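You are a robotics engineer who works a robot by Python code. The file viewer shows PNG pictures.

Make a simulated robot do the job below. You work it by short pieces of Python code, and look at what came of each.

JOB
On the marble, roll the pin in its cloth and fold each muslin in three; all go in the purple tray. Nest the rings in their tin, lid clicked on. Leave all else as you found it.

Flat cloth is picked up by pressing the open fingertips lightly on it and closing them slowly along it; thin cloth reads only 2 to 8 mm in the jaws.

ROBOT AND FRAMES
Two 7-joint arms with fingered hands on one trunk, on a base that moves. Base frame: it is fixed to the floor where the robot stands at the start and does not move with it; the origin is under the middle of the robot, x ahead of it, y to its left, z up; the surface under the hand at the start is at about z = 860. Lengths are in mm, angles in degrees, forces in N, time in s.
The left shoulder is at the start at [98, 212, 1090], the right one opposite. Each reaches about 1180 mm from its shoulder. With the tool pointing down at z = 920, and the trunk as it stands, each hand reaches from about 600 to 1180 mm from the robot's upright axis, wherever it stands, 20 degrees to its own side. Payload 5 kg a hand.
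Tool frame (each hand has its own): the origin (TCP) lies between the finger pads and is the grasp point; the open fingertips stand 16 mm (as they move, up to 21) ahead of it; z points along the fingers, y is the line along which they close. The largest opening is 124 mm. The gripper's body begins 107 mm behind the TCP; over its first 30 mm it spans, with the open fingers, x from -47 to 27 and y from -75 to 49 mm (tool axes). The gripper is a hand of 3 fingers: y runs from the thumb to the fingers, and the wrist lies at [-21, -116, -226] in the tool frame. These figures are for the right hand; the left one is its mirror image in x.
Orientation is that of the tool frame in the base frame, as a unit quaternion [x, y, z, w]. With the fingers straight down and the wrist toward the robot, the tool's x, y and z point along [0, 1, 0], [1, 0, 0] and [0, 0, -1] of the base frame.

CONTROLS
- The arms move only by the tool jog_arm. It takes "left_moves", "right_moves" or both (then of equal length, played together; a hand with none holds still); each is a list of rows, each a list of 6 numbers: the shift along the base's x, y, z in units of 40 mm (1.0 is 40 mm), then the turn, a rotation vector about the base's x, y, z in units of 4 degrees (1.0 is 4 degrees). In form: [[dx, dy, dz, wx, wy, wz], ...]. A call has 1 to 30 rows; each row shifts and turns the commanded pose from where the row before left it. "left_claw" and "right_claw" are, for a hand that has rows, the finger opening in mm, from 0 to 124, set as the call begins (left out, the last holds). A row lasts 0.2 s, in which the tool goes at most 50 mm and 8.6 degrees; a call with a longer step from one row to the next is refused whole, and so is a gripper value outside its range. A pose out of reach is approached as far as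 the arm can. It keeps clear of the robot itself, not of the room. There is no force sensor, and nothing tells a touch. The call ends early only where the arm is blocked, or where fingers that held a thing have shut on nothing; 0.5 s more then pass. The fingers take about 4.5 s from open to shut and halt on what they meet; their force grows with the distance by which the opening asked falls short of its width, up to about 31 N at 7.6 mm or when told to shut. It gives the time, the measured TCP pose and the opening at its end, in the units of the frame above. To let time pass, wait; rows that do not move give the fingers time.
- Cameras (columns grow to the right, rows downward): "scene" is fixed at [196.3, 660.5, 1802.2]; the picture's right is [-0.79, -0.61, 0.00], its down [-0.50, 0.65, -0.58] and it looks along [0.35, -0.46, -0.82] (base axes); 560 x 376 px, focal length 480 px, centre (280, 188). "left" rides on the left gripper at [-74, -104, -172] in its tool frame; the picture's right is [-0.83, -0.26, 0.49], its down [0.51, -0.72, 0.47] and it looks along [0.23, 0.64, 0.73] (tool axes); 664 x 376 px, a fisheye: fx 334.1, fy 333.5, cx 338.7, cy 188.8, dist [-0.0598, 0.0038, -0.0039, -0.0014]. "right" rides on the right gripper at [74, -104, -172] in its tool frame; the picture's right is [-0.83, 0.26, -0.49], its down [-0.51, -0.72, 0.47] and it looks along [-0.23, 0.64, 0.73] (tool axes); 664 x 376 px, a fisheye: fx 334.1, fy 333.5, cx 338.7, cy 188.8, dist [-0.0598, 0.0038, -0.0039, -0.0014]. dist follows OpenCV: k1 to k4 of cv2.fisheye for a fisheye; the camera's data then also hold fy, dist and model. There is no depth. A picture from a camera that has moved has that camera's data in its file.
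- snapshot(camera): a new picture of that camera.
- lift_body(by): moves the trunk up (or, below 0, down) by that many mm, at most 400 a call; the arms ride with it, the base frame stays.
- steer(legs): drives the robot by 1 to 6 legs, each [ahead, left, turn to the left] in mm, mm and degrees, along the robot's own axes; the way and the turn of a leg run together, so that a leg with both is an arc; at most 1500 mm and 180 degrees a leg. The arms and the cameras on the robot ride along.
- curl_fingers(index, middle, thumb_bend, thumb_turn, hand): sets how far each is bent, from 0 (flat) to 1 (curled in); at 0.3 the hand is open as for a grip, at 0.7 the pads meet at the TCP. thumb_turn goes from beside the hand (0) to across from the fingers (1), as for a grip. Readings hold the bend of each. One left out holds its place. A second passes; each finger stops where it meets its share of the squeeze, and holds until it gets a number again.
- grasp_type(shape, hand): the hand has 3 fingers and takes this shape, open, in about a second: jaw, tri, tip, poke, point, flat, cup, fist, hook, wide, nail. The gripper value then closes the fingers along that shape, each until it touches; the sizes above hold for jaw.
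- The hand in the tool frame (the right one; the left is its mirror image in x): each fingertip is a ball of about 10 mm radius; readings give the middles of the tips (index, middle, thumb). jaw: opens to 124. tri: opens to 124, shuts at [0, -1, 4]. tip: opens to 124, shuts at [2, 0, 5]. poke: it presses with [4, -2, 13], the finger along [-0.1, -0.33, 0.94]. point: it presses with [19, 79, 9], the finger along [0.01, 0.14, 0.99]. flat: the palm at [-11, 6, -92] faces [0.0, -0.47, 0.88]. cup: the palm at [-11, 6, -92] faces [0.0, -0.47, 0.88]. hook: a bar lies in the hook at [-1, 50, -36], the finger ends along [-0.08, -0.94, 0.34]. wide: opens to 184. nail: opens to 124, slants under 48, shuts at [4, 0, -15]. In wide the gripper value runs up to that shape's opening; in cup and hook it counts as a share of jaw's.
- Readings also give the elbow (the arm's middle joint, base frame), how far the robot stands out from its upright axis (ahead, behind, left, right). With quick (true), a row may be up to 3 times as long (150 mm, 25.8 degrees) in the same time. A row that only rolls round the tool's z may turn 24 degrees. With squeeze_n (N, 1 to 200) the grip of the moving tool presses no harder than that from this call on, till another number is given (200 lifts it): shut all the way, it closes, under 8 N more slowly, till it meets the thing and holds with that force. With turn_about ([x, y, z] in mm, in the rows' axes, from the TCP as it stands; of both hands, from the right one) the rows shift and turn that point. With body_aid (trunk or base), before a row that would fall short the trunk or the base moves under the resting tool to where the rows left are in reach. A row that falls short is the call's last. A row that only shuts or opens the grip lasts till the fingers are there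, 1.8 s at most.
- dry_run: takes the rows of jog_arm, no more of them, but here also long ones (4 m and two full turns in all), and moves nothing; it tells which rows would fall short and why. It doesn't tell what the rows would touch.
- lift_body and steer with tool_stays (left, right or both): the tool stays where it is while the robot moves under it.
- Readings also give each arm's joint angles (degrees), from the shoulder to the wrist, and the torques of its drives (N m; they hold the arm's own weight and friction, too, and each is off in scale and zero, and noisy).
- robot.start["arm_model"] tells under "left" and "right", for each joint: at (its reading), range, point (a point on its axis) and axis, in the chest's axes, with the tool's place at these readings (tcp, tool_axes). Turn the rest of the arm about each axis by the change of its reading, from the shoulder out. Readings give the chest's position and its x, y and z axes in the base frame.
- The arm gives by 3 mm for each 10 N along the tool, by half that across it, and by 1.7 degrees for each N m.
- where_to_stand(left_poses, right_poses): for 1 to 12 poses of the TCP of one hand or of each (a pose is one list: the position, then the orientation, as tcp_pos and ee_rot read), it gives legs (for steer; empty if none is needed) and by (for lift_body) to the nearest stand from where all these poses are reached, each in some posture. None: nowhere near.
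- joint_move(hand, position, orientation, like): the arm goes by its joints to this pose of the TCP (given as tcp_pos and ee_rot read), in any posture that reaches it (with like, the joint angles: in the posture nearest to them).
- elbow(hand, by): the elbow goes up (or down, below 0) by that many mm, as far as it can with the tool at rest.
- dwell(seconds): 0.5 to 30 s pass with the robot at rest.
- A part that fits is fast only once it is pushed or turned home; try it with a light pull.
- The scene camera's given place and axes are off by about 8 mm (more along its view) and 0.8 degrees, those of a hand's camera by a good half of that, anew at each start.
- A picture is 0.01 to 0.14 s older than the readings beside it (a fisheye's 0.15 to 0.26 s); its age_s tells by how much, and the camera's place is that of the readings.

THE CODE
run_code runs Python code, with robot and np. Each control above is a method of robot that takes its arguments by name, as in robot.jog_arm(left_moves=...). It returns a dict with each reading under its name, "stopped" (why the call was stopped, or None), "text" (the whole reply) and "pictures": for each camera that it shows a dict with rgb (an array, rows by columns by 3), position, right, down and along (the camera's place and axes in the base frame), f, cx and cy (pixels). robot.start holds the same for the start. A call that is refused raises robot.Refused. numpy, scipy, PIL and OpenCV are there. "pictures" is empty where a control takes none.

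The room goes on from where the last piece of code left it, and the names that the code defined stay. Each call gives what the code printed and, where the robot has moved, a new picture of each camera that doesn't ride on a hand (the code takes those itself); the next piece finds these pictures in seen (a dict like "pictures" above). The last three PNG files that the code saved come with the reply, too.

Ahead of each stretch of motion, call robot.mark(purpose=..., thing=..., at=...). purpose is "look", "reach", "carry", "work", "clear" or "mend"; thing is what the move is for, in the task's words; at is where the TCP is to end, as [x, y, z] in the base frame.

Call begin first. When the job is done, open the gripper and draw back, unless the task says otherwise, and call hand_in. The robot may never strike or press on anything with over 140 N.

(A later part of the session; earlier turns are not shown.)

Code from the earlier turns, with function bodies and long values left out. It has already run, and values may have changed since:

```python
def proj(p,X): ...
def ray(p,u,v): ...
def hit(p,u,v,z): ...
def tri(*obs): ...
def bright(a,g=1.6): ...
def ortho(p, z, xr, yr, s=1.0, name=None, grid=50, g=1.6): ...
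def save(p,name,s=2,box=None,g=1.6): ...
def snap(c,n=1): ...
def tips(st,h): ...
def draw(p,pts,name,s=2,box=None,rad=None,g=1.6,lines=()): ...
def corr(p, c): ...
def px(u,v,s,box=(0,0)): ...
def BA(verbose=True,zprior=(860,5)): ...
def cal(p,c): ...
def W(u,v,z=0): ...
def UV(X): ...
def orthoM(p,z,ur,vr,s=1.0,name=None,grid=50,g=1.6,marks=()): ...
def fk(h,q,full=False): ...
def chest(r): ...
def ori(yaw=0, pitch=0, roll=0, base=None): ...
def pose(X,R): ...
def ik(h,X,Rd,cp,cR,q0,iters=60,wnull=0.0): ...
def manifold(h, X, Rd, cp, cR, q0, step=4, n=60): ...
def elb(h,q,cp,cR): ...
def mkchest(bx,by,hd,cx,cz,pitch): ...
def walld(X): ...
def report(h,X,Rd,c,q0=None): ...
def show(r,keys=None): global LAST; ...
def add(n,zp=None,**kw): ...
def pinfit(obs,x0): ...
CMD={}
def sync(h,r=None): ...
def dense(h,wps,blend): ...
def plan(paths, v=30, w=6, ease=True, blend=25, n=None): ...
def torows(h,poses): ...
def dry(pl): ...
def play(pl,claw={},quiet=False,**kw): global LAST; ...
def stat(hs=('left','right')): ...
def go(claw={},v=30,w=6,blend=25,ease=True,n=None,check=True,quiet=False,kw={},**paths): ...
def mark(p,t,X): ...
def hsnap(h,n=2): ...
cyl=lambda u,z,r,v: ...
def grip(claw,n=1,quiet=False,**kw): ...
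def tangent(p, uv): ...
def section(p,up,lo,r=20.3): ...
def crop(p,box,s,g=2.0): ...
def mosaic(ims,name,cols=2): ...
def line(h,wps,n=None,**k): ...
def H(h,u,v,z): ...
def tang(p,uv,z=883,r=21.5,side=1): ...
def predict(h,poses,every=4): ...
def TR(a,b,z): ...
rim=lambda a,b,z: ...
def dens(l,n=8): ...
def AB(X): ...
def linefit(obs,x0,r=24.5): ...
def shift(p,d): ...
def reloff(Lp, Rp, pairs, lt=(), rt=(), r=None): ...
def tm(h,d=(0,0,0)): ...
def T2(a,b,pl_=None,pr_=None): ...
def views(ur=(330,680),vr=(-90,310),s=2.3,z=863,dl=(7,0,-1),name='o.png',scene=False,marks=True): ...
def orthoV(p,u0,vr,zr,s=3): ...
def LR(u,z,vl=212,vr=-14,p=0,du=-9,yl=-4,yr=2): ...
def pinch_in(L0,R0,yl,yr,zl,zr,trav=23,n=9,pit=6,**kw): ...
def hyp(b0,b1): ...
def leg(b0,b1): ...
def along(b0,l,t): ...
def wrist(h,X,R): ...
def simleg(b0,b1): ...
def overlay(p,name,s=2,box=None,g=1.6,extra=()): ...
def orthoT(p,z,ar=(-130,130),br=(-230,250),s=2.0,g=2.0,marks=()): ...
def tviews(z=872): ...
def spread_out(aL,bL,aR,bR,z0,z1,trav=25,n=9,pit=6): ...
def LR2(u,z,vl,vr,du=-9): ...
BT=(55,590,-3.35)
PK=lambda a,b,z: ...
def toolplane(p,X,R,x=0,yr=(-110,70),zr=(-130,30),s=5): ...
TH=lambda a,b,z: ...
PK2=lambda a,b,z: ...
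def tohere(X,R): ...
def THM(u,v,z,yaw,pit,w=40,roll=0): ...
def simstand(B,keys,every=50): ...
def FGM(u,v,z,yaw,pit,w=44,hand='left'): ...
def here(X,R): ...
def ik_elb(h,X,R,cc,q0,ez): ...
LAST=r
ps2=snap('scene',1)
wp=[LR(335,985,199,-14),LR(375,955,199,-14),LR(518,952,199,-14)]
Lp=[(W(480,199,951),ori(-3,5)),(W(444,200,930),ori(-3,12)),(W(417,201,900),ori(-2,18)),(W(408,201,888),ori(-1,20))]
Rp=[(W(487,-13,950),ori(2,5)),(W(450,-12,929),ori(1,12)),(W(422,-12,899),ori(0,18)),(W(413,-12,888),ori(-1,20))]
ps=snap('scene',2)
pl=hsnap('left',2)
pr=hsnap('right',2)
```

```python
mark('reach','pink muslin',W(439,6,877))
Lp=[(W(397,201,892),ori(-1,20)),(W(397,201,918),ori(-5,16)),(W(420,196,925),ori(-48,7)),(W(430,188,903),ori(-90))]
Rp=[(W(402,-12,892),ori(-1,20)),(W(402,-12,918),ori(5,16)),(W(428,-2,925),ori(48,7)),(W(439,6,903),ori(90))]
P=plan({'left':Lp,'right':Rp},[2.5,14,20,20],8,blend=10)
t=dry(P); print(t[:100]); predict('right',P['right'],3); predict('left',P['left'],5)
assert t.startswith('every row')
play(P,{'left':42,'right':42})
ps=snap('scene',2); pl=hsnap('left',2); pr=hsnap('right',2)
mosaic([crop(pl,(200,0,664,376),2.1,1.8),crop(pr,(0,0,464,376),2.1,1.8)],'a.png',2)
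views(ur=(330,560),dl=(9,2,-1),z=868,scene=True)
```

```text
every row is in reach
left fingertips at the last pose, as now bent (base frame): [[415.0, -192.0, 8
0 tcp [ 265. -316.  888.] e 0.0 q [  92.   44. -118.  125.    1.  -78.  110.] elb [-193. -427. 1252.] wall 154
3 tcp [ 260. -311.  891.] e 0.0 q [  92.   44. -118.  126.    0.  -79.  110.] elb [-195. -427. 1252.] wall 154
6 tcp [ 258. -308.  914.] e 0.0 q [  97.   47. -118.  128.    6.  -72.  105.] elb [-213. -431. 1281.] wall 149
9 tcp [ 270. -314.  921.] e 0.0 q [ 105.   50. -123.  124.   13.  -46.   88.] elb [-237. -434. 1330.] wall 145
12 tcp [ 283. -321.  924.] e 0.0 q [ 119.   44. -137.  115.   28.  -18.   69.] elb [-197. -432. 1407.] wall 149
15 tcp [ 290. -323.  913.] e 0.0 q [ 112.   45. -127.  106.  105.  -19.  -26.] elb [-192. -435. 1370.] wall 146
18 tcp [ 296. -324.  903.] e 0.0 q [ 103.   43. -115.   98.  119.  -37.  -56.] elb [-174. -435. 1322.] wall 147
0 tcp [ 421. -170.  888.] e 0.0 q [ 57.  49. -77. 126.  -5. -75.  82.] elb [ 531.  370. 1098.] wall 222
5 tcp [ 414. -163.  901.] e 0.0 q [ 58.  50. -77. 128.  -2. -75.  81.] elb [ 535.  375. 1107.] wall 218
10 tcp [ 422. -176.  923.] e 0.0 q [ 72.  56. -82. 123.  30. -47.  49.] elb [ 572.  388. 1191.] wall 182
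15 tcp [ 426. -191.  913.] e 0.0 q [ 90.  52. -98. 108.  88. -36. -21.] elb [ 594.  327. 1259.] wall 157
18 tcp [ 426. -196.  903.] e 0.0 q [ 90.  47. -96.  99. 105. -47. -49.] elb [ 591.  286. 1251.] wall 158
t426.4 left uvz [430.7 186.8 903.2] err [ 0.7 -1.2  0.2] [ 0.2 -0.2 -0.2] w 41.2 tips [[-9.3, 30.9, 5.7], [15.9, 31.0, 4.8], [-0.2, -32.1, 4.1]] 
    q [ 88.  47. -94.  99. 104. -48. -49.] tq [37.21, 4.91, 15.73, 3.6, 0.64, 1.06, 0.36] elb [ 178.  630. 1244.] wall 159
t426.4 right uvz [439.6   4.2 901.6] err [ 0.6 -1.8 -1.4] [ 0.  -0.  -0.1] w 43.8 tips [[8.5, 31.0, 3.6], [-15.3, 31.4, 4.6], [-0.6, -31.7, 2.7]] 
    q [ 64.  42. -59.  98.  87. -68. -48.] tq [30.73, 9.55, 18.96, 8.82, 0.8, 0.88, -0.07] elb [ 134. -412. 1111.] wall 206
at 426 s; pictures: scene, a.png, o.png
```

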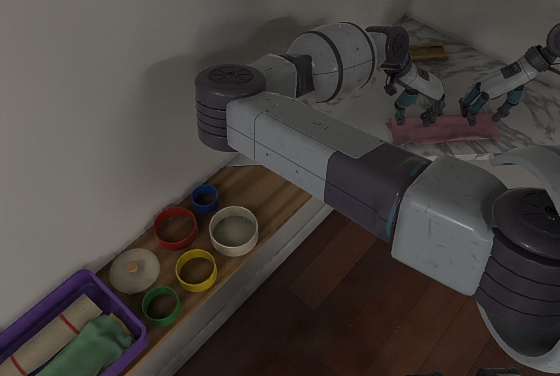

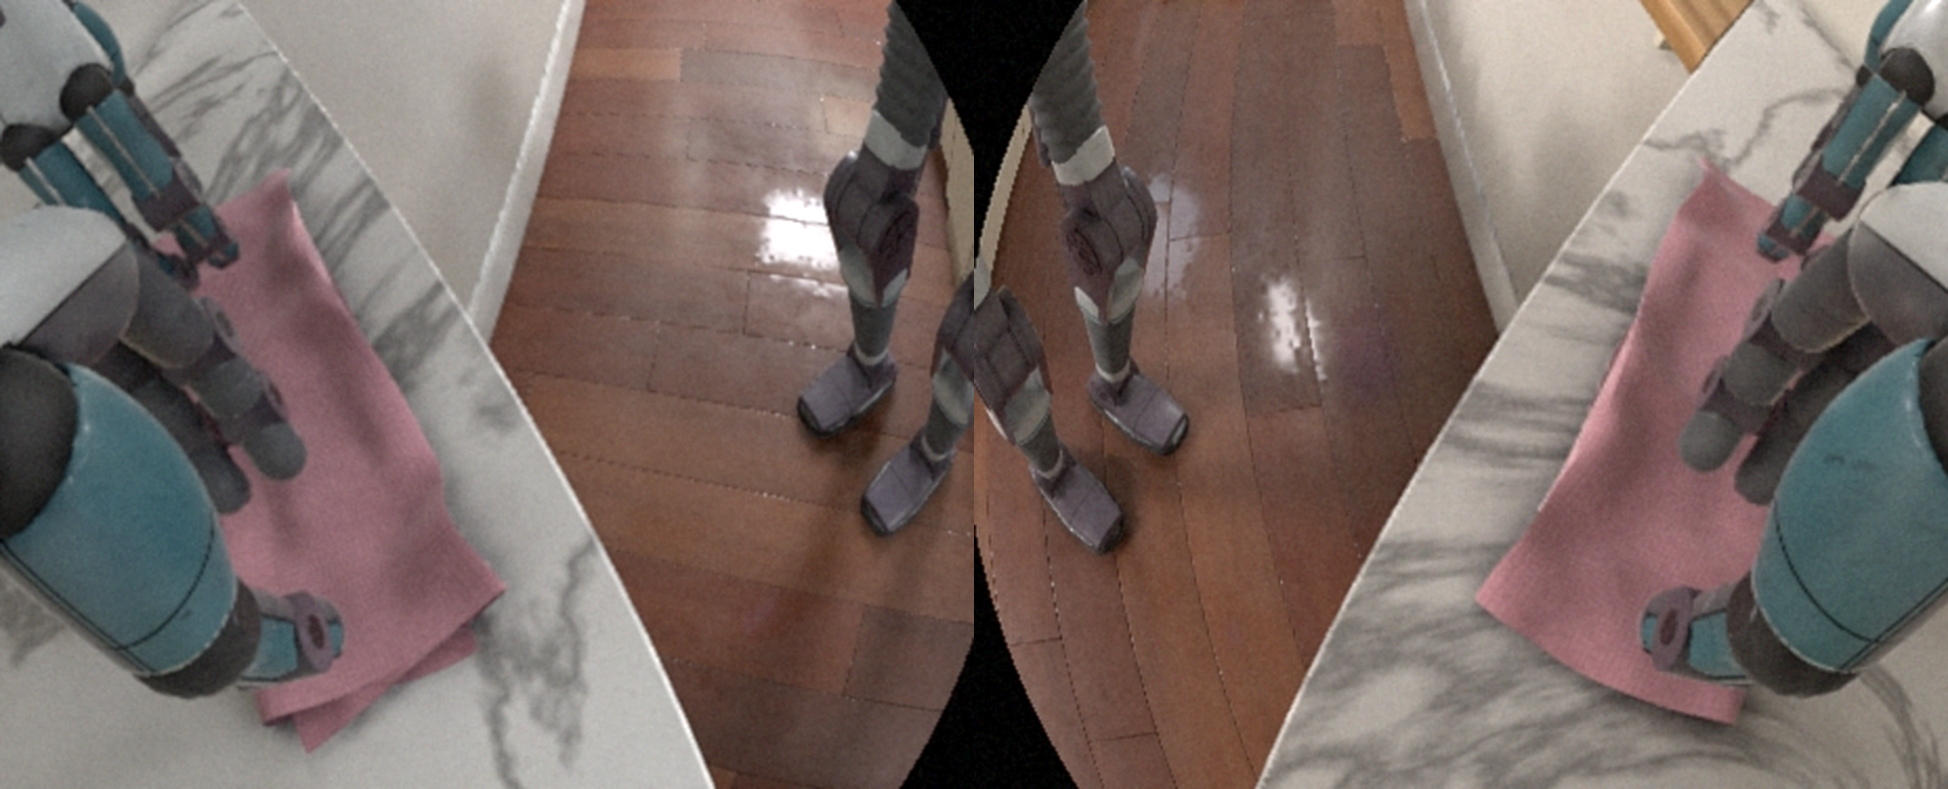

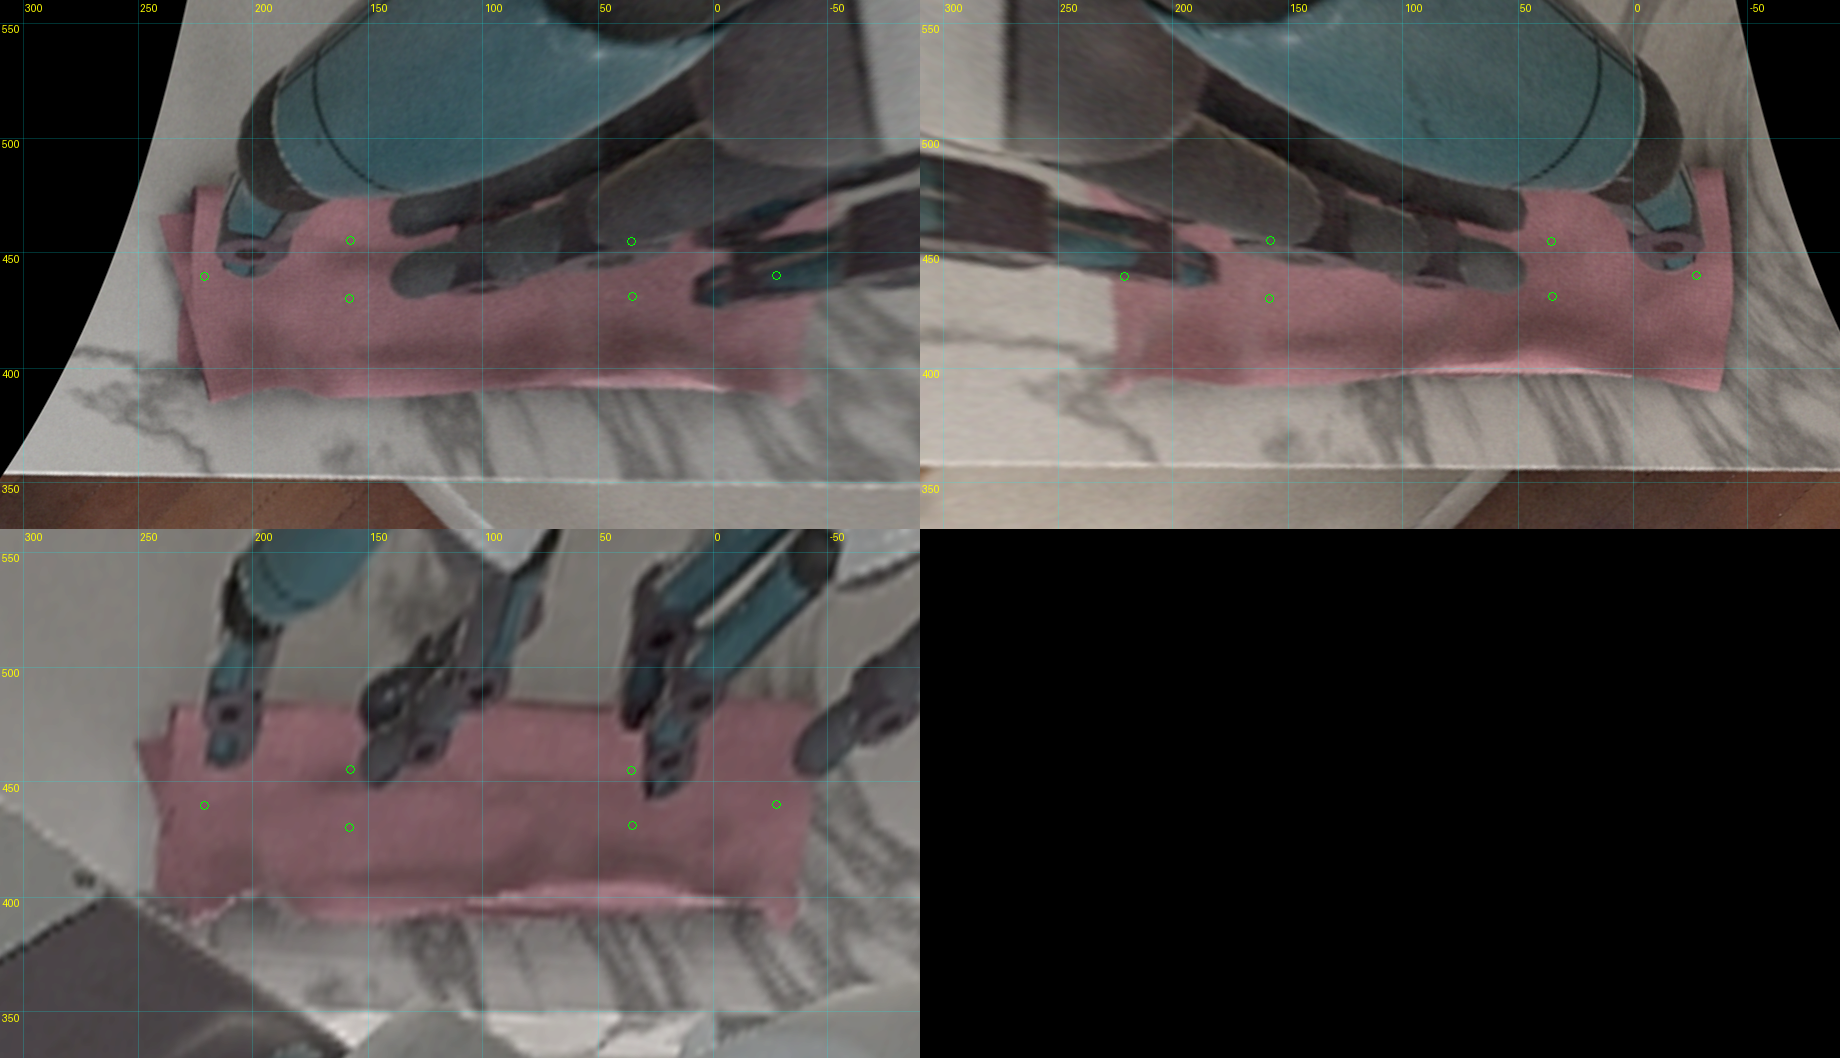

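```python
RLc=ori(-90); RRc=ori(90)
r=go(left=[(W(422,182,888),RLc),(W(422,182,876),RLc)],right=[(W(437,7,888),RRc),(W(437,7,878),RRc)],v=[14,7],blend=5)
eL=LAST['left_tcp_pos'][2]-876; eR=LAST['right_tcp_pos'][2]-878; print(eL,eR)
```

```text
t427.9 left uvz [421.9 180.5 877.5] err [-0.1 -1.5  1.5] [ 0.1 -0.2 -0.2] w 41.2 tips [[-7.9, 30.2, 5.2], [15.9, 31.0, 4.8], [0.8, -31.9, 4.4]] 
    q [ 87.  46. -96.  99. 102. -46. -49.] tq [34.71, 5.27, 13.82, 2.63, 0.37, 0.55, 0.33] elb [ 178.  627. 1234.] wall 161
t427.9 right uvz [437.3   5.6 878.8] err [ 0.3 -1.4  0.8] [-0.1 -0.2 -0.1] w 44.1 tips [[8.5, 31.0, 3.6], [-14.6, 31.1, 4.0], [-0.6, -31.7, 2.7]] 
    q [ 62.  41. -60.  97.  86. -67. -49.] tq [28.91, 8.96, 15.89, 8.58, 0.39, 0.55, -0.11] elb [ 131. -408. 1102.] wall 211
1.5 0.7999999999999545
at 428 s; pictures: scene
```

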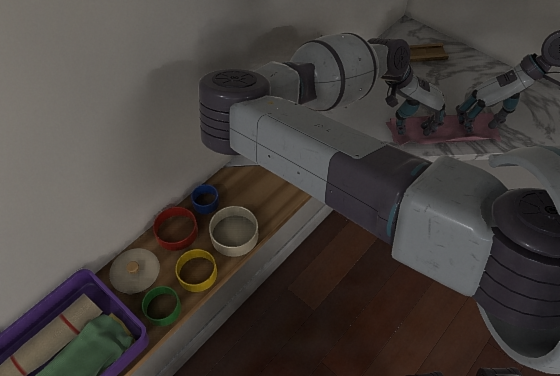

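```python
mark('work','pink muslin',W(437,27,877))
P=pinch_in((422,182),(437,7),-90,90,875.8,877,trav=20,n=8)
r=play(P,{'left':0,'right':0},squeeze_n=25)
mark('carry','pink muslin',TR(-30,-74,892))
XL,RL=CMD['left']; XR,RR=CMD['right']
r=go(left=[(XL+[0,0,20],RL),(XL+W(-8,0,70),RL)],right=[(XR+[0,0,19],RR),(XR+W(-8,0,69),RR)],v=[9,18])
ps=snap('scene',1); pl=hsnap('left',1); pr=hsnap('right',1)
mosaic([crop(pl,(200,40,480,376),2.7,1.8),crop(pr,(190,40,470,376),2.7,1.8)],'a.png',2); save(ps,'s.png',7,box=(360,50,540,170))
```

```text
t430.2 left uvz [422.5 161.3 879. ] err [ 0.5 -0.7  3.2] [ 0.3 -0.2  0.2] w 0.0 tips [[-9.4, 6.0, 4.9], [16.1, 2.9, 4.7], [0.8, -13.1, 4.5]] 
    q [ 84.  46. -92.  98. 107. -43. -54.] tq [31.84, 5.2, 12.66, 2.37, 0.66, 0.63, 0.36] elb [ 172.  626. 1216.] wall 166
t430.2 right uvz [437.2  25.5 880.5] err [ 0.2 -1.5  3.5] [-0.2 -0.  -0. ] w 0.0 tips [[7.9, 8.2, 6.1], [-14.4, 6.4, 4.8], [-0.5, -13.6, 4.0]] 
    q [ 60.  40. -58.  96.  90. -63. -52.] tq [25.89, 8.53, 13.74, 7.46, 0.11, 0.49, -0.17] elb [ 126. -404. 1092.] wall 218
t432.2 left uvz [414.8 161.1 946. ] err [ 0.8 -0.9  0.2] [ 0.2 -0.2  0.2] w 0.0 tips [[-12.0, 2.7, 4.8], [16.6, 3.7, 5.7], [2.7, -8.2, 2.7]] 
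    q [ 88.  48. -92. 104. 107. -46. -48.] tq [36.83, 5.15, 15.93, 1.71, 0.69, 0.85, 0.25] elb [ 168.  641. 1249.] wall 158
t432.2 right uvz [429.3  26.6 945.7] err [ 0.3 -0.4 -0.3] [ 0.1 -0.2 -0. ] w 0.0 tips [[5.0, 6.1, 5.9], [-15.0, 3.6, 5.7], [-1.9, -10.6, 3.8]] 
    q [ 63.  42. -56. 101.  92. -66. -47.] tq [31.31, 9.82, 18.25, 8.14, 0.93, 0.85, -0.05] elb [ 131. -417. 1114.] wall 204
at 433 s; pictures: scene, a.png, s.png
```

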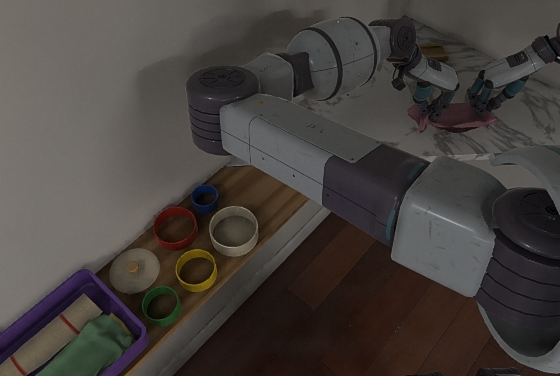

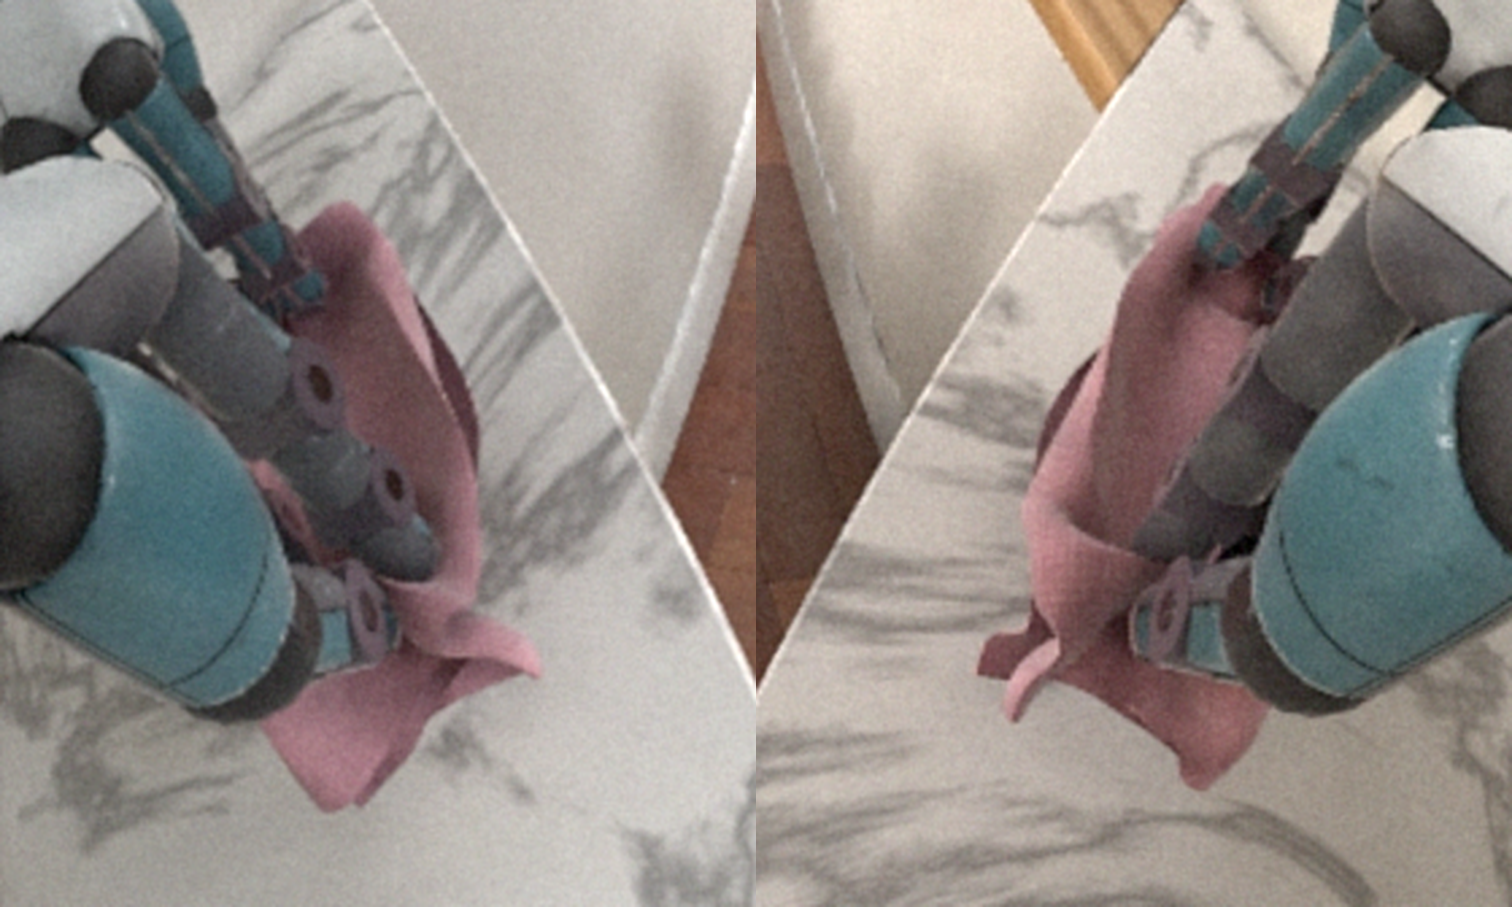

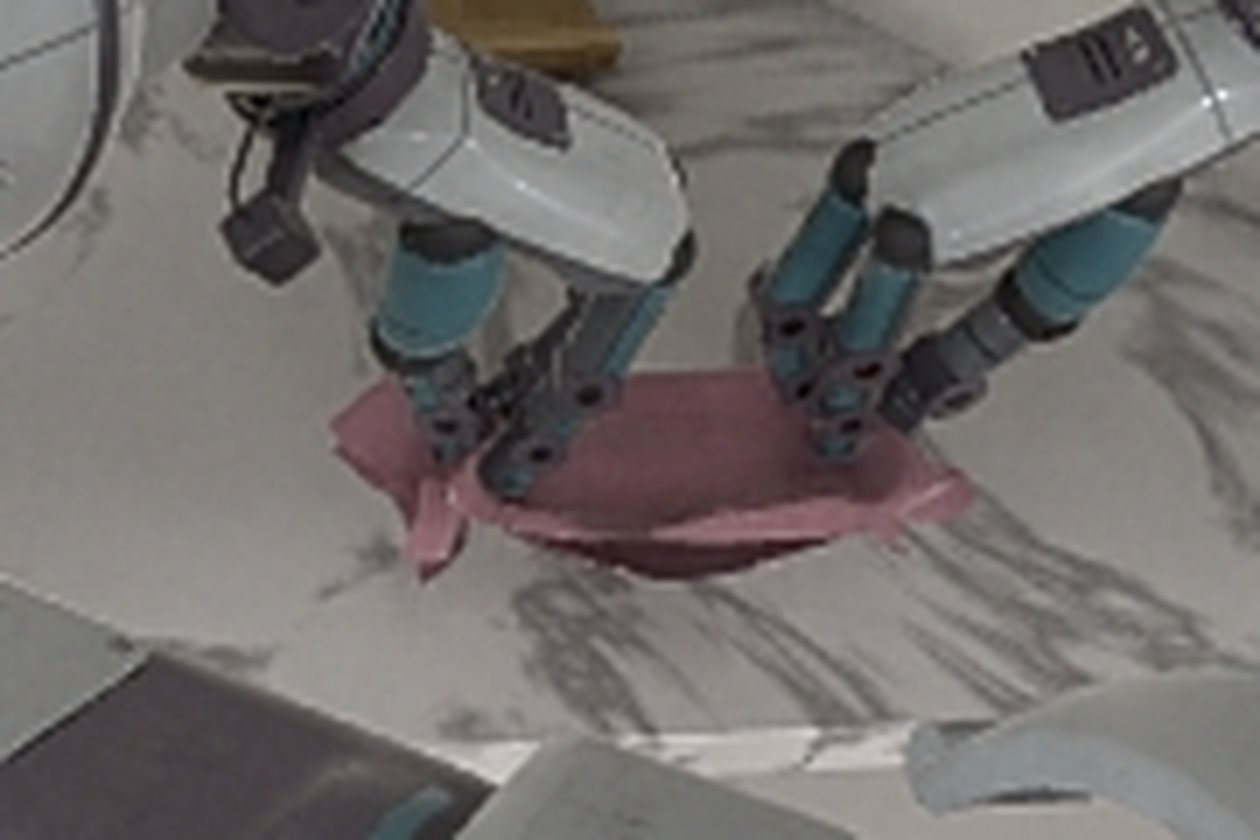

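```python
RLc=ori(-90,6); RRc=ori(90,6)
r=go(left=[(W(315,164,995),RLc)],right=[(W(330,29,995),RRc)],v=25)
b0=tuple(LAST['robot x, y, heading'])
simleg(b0,BT)
l=leg(b0,BT); ok=min(walld(hyp(b0,along(b0,l,t))[0](LAST[h+'_elbow'])) for t in np.linspace(0,1,11) for h in ('left','right'))
print(ok)
if ok>125:
    r=robot.steer(legs=[l]); LAST=r
    print(r['stopped'],r['clock'],r['robot x, y, heading'])
    sync('left'); sync('right'); print(AB(CMD['left'][0]),AB(CMD['right'][0]))
    ps=snap('scene',1); pl=hsnap('left',2); pr=hsnap('right',2)
    mosaic([crop(pl,(100,0,500,376),2.4,1.8),crop(pr,(170,0,570,376),2.4,1.8)],'a.png',2); tviews(867)
```

```text
t436.6 left uvz [315.6 162.8 994.7] err [ 0.6 -1.2 -0.3] [ 0.2 -0.2  0.2] w 0.0 tips [[-12.0, 2.7, 4.8], [16.6, 3.7, 5.7], [2.7, -8.2, 2.7]] 
    q [ 92.  56. -94. 121. 100. -44. -35.] tq [30.28, 3.94, 13.58, 2.5, 0.5, 1.17, 0.38] elb [ 127.  685. 1281.] wall 157
t436.6 right uvz [330.3  28.3 994.3] err [ 0.3 -0.7 -0.7] [ 0.1 -0.2 -0. ] w 0.0 tips [[5.0, 6.1, 5.9], [-15.0, 3.6, 5.7], [-1.9, -10.6, 3.8]] 
    q [ 61.  50. -55. 119.  89. -65. -35.] tq [24.92, 10.75, 17.25, 7.45, 0.63, 1.03, -0.02] elb [  92. -463. 1133.] wall 200
leg [-67.9 398.1  45.2]
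[-55. 212. -49.] left tcp [ 332. -126.  995.] wr 279 el 157 | right tcp [ 241. -227.  995.] wr 266 el 200 |
[-17. 267. -41.] left tcp [412. -18. 995.] wr 217 el 151 | right tcp [ 335. -130.  995.] wr 359 el 237 |
[ 14. 327. -34.] left tcp [477. 101. 995.] wr 173 el 164 | right tcp [415. -20. 995.] wr 366 el 288 |
[ 38. 390. -26.] left tcp [525. 226. 995.] wr 147 el 195 | right tcp [480.  98. 995.] wr 290 el 354 |
[ 52. 456. -18.] left tcp [557. 358. 995.] wr 139 el 243 | right tcp [529. 225. 995.] wr 230 el 433 |
[ 58. 523. -11.] left tcp [572. 492. 995.] wr 150 el 309 | right tcp [561. 356. 995.] wr 188 el 490 |
[ 55. 590.  -3.] left tcp [568. 627. 995.] wr 179 el 390 | right tcp [576. 491. 995.] wr 163 el 421 |
150.990099009901
None 440.5 [53.3, 586.7, -3.4]
[-103.5 -152.6  994.7] [ -88.1 -286.7  994.6]
at 441 s; pictures: scene, a.png, o.png
```

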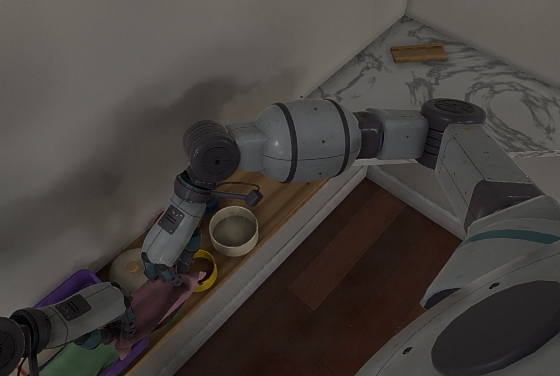

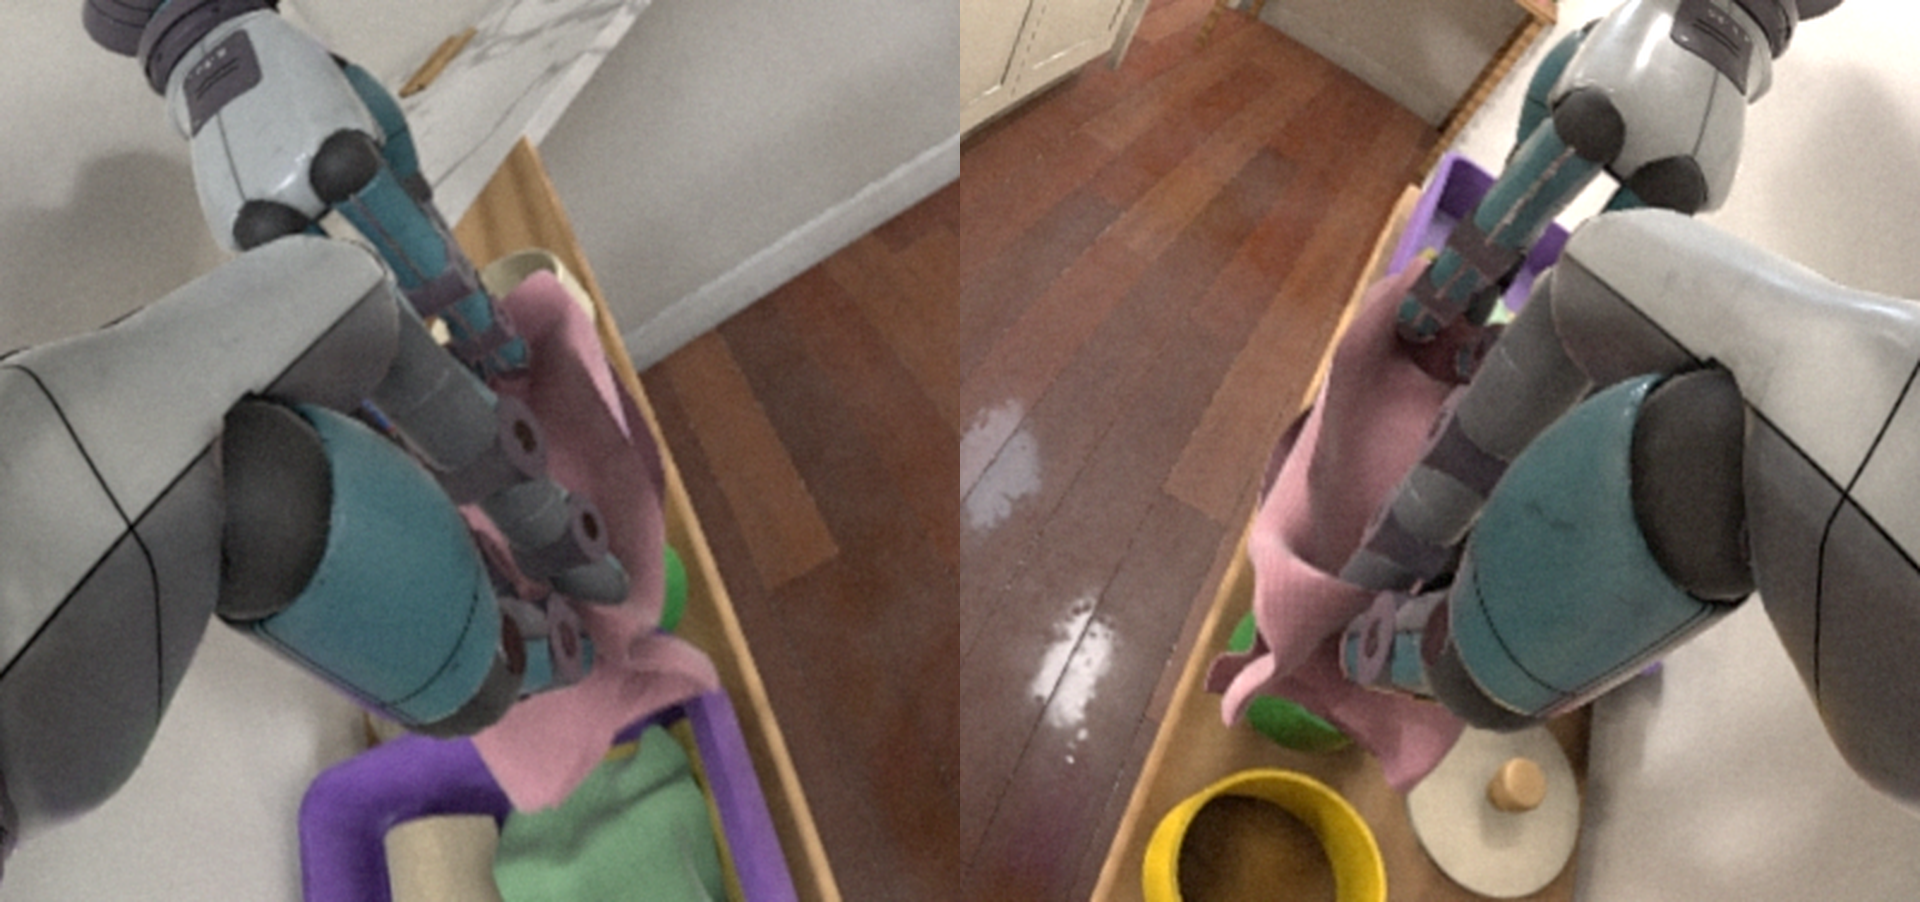

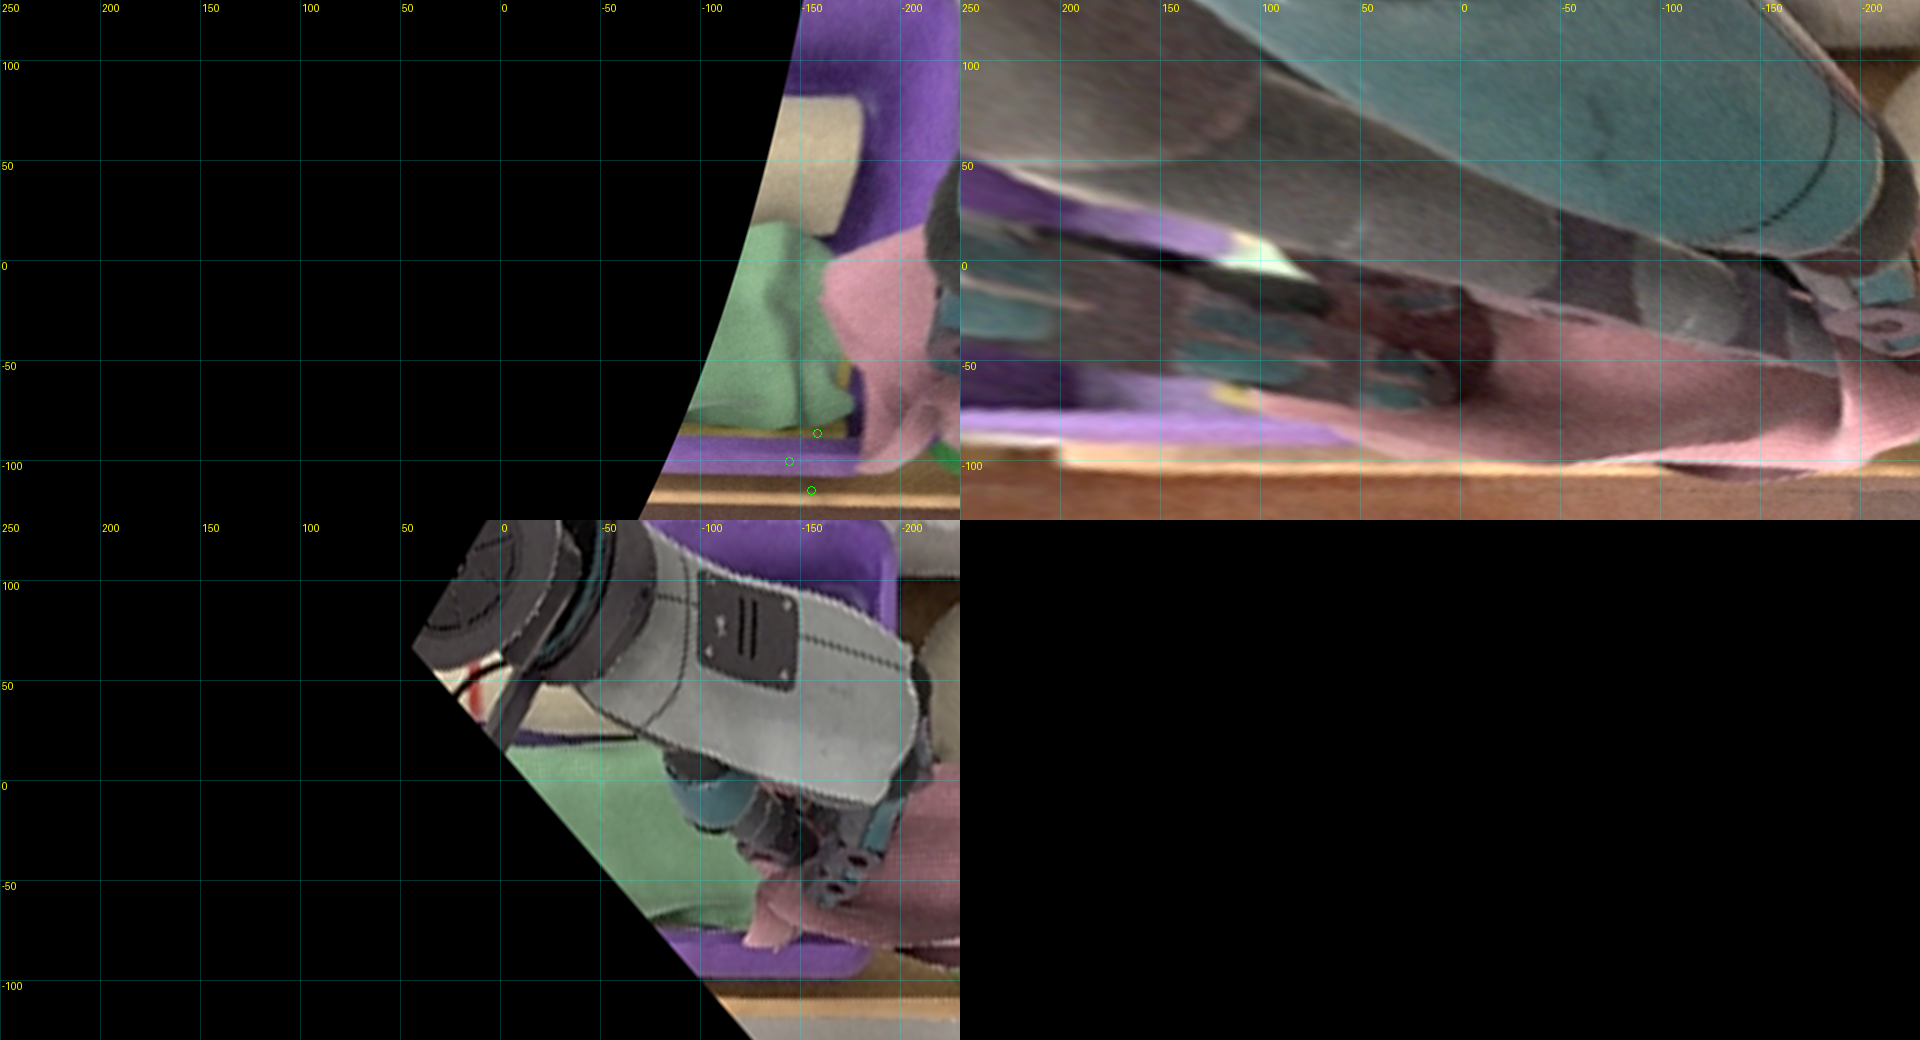

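```python
def TT(h,a,b,z,pit,w=0):
    R=ori(-45 if h=='left' else 135,pit); return (TR(a,b,z)-R@np.array([0,-(w/2+10.3),3.5]),R)
wpL=[(TR(-50,45,990),ori(-45,6)),TT('left',-41,76,945,10),TT('left',-41,80,922,12)]
wpR=[(TR(-37,-89,988),ori(135,8)),TT('right',-28,-79,930,15),TT('right',-28,-75,898,18)]
print([round(np.linalg.norm(a[0]-b[0])) for a,b in zip(wpL,wpR)])
P=plan({'left':wpL,'right':wpR},[30,20,11],5,blend=15)
t=dry(P); print(t[:60]); predict('right',P['right'],5); predict('left',P['left'],5)
assert t.startswith('every row')
play(P)
ps=snap('scene',2); pl=hsnap('left',2); pr=hsnap('right',2)
mosaic([crop(pl,(200,40,500,376),2.7,2),crop(pr,(170,40,470,376),2.7,2)],'a.png',2); tviews(880)
```

```text
[135, 138, 139]
every row is in reach
left fingertips at the last pose, as n
0 tcp [576. 506. 994.] e 0.0 q [ 62.  48. -56. 118.  88. -65. -34.] elb [ 317.   25. 1129.] wall 416
5 tcp [620. 643. 989.] e 0.0 q [ 66.  31. -61. 109.  80. -65. -27.] elb [ 402.  133. 1097.] wall 337
10 tcp [644. 705. 931.] e 0.0 q [ 61.  25. -61. 100.  80. -56. -35.] elb [ 395.  180. 1052.] wall 346
13 tcp [644. 708. 905.] e 0.0 q [ 58.  25. -61.  98.  82. -53. -40.] elb [ 382.  182. 1036.] wall 360
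0 tcp [568. 640. 994.] e 0.0 q [ 92.  58. -94. 120. 102. -44. -38.] elb [ 397. 1166. 1281.] wall 402
5 tcp [614. 777. 991.] e 0.0 q [ 90.  68. -90. 112. 117. -53. -61.] elb [ 328. 1214. 1290.] wall 474
10 tcp [639. 842. 946.] e 0.0 q [ 84.  69. -88. 102. 128. -55. -79.] elb [ 310. 1221. 1274.] wall 492
13 tcp [639. 846. 928.] e 0.0 q [ 82.  69. -88. 100. 130. -54. -83.] elb [ 310. 1220. 1266.] wall 493
t448.3 left uvz [-205.2 1038.8  927.4] err [ 2.1 -1.  -0.2] [ 0.1  0.3 -0.1] w 0.0 tips [[-12.0, 2.7, 4.8], [16.8, 5.4, 5.7], [2.7, -8.2, 2.7]] 
    q [ 81.  69. -87. 100. 129. -55. -82.] tq [28.81, 12.89, 15.67, 2.58, 0.98, 0.09, 0.24] elb [-703. 1040. 1264.] wall 492
t448.3 right uvz [-100.3  950.9  905.3] err [ 1.  -1.2  0.8] [ 0.1  0.  -0. ] w 0.0 tips [[5.0, 6.1, 5.9], [-15.0, 3.6, 5.7], [-1.9, -10.6, 3.8]] 
    q [ 58.  25. -60.  98.  81. -54. -40.] tq [30.63, 1.53, 16.1, 11.98, 0.65, 1.12, 0.04] elb [ 117.  404. 1033.] wall 362
at 448 s; pictures: scene, a.png, o.png
```

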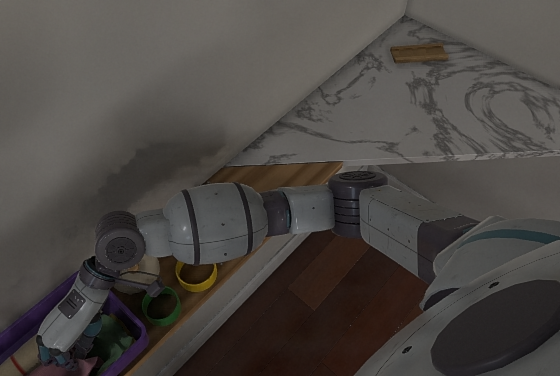

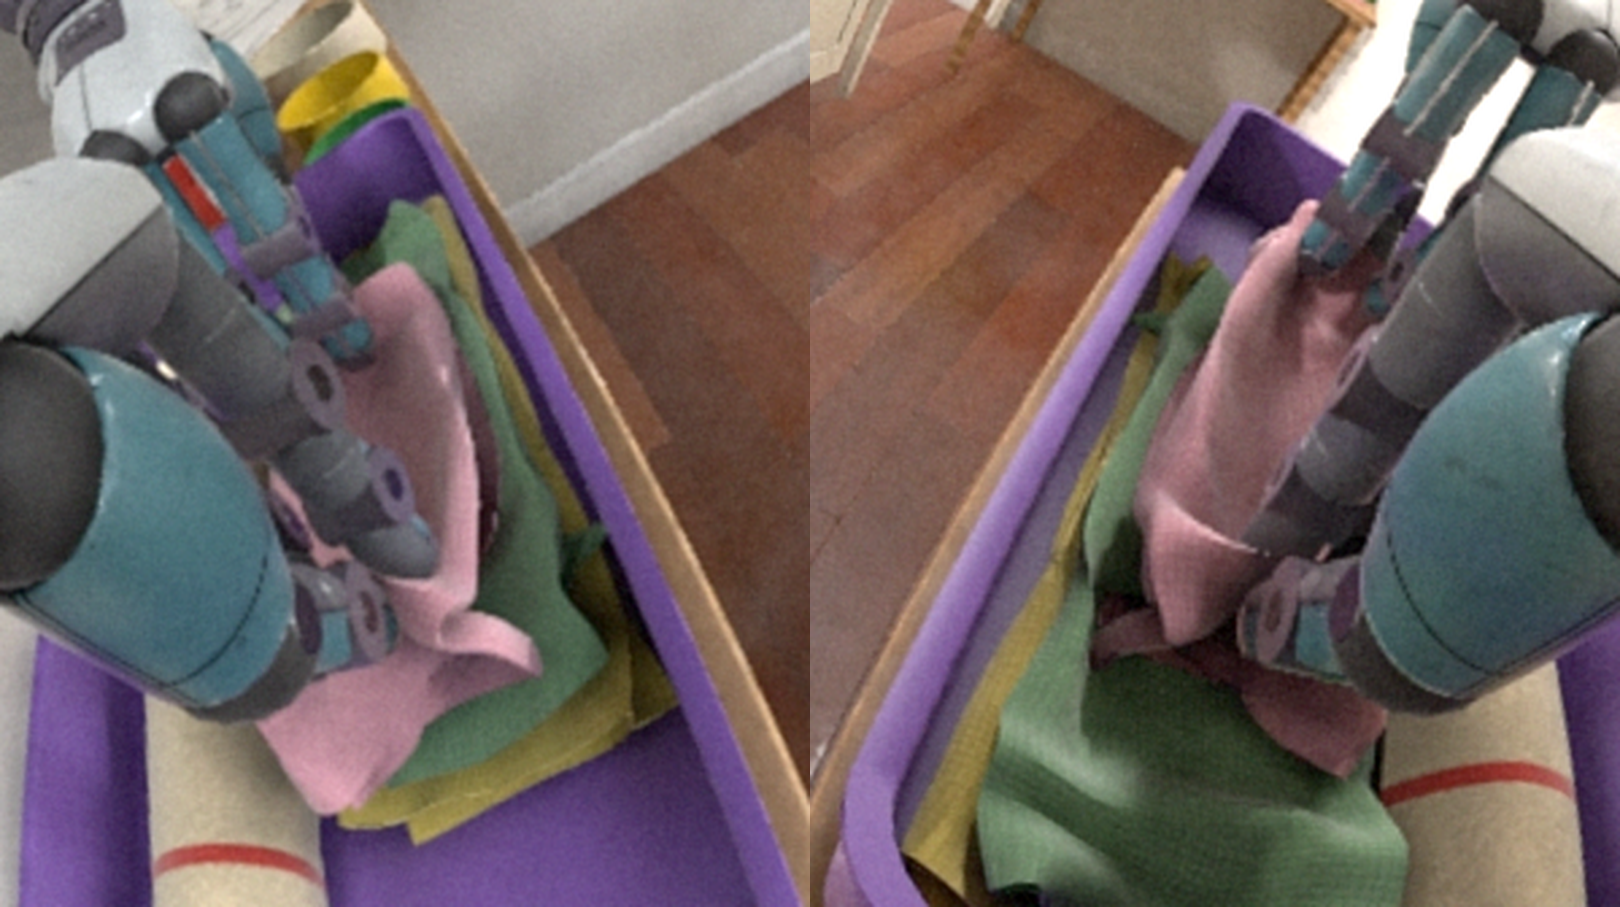

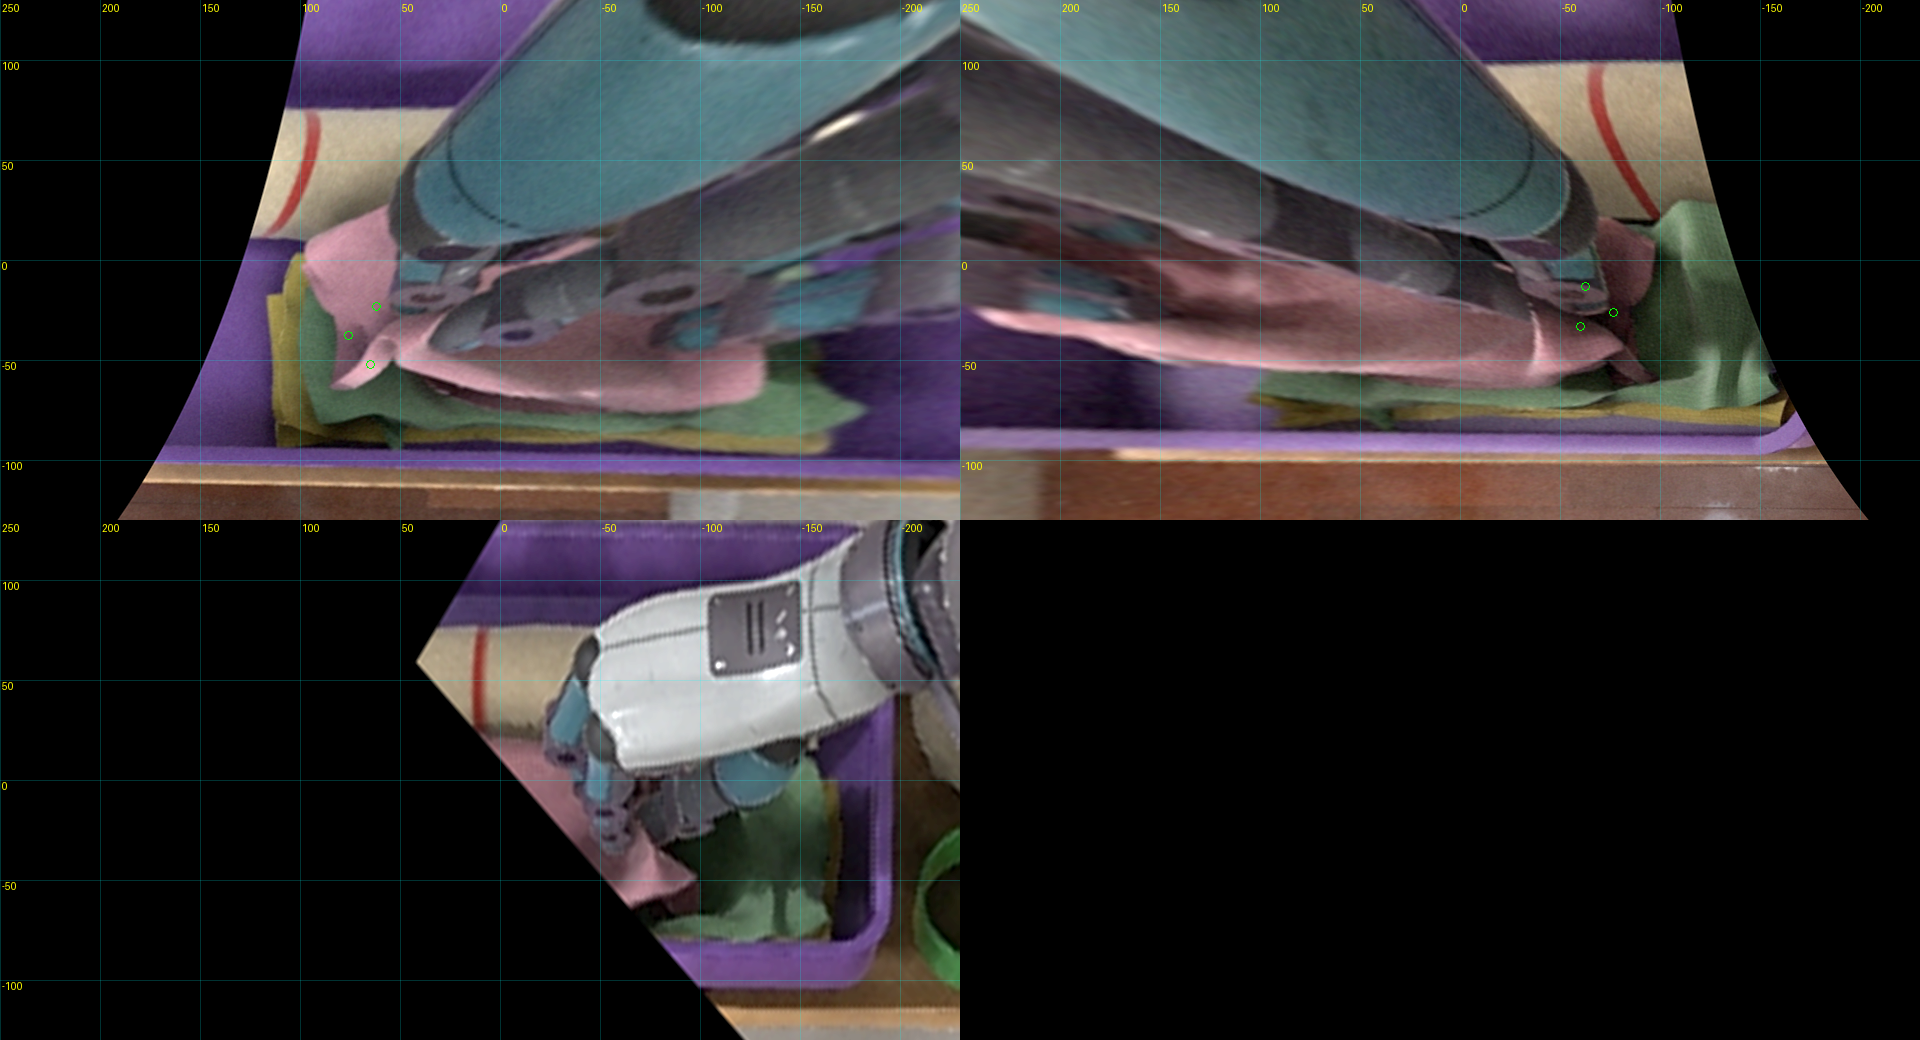

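```python
go(left=[TT('left',-42,79,913,12)],right=[TT('right',-30,-73,881.5,19)],v=6,w=3)
print([AB(t).round(1) for t in tips(LAST,'right')],[AB(t).round(1) for t in tips(LAST,'left')])
ps=snap('scene',2); pl=hsnap('left',2); pr=hsnap('right',2)
mosaic([crop(pl,(200,40,500,376),2.7,2),crop(pr,(170,40,470,376),2.7,2)],'a.png',2)
```

```text
t449.4 left uvz [-205.6 1037.6  918.4] err [ 1.7 -0.8 -0.2] [ 0.1  0.3 -0.1] w 0.0 tips [[-12.0, 2.7, 4.8], [16.8, 5.4, 5.7], [2.7, -8.2, 2.7]] 
    q [ 80.  69. -87.  99. 129. -54. -83.] tq [28.12, 12.28, 14.67, 1.59, 1.13, 0.25, 0.3] elb [-702. 1040. 1260.] wall 491
t449.4 right uvz [-102.7  950.3  889.6] err [ 1.3 -1.8  1.4] [-0.1  0.1 -0. ] w 0.0 tips [[5.0, 6.1, 5.9], [-15.0, 3.6, 5.7], [-1.9, -10.6, 3.8]] 
    q [ 56.  25. -60.  97.  82. -52. -42.] tq [29.84, 1.89, 15.31, 11.31, 0.47, 0.97, 0.03] elb [ 111.  400. 1024.] wall 369
[array([-35.4, -58.9, 886. ]), array([-15.4, -61.3, 885.4]), array([-28.5, -75.4, 882.6])] [array([-53.4,  64.3, 914.3]), array([-24.6,  61.4, 913.9]), array([-38.6,  75.4, 914.1])]
at 450 s; pictures: scene, a.png
```

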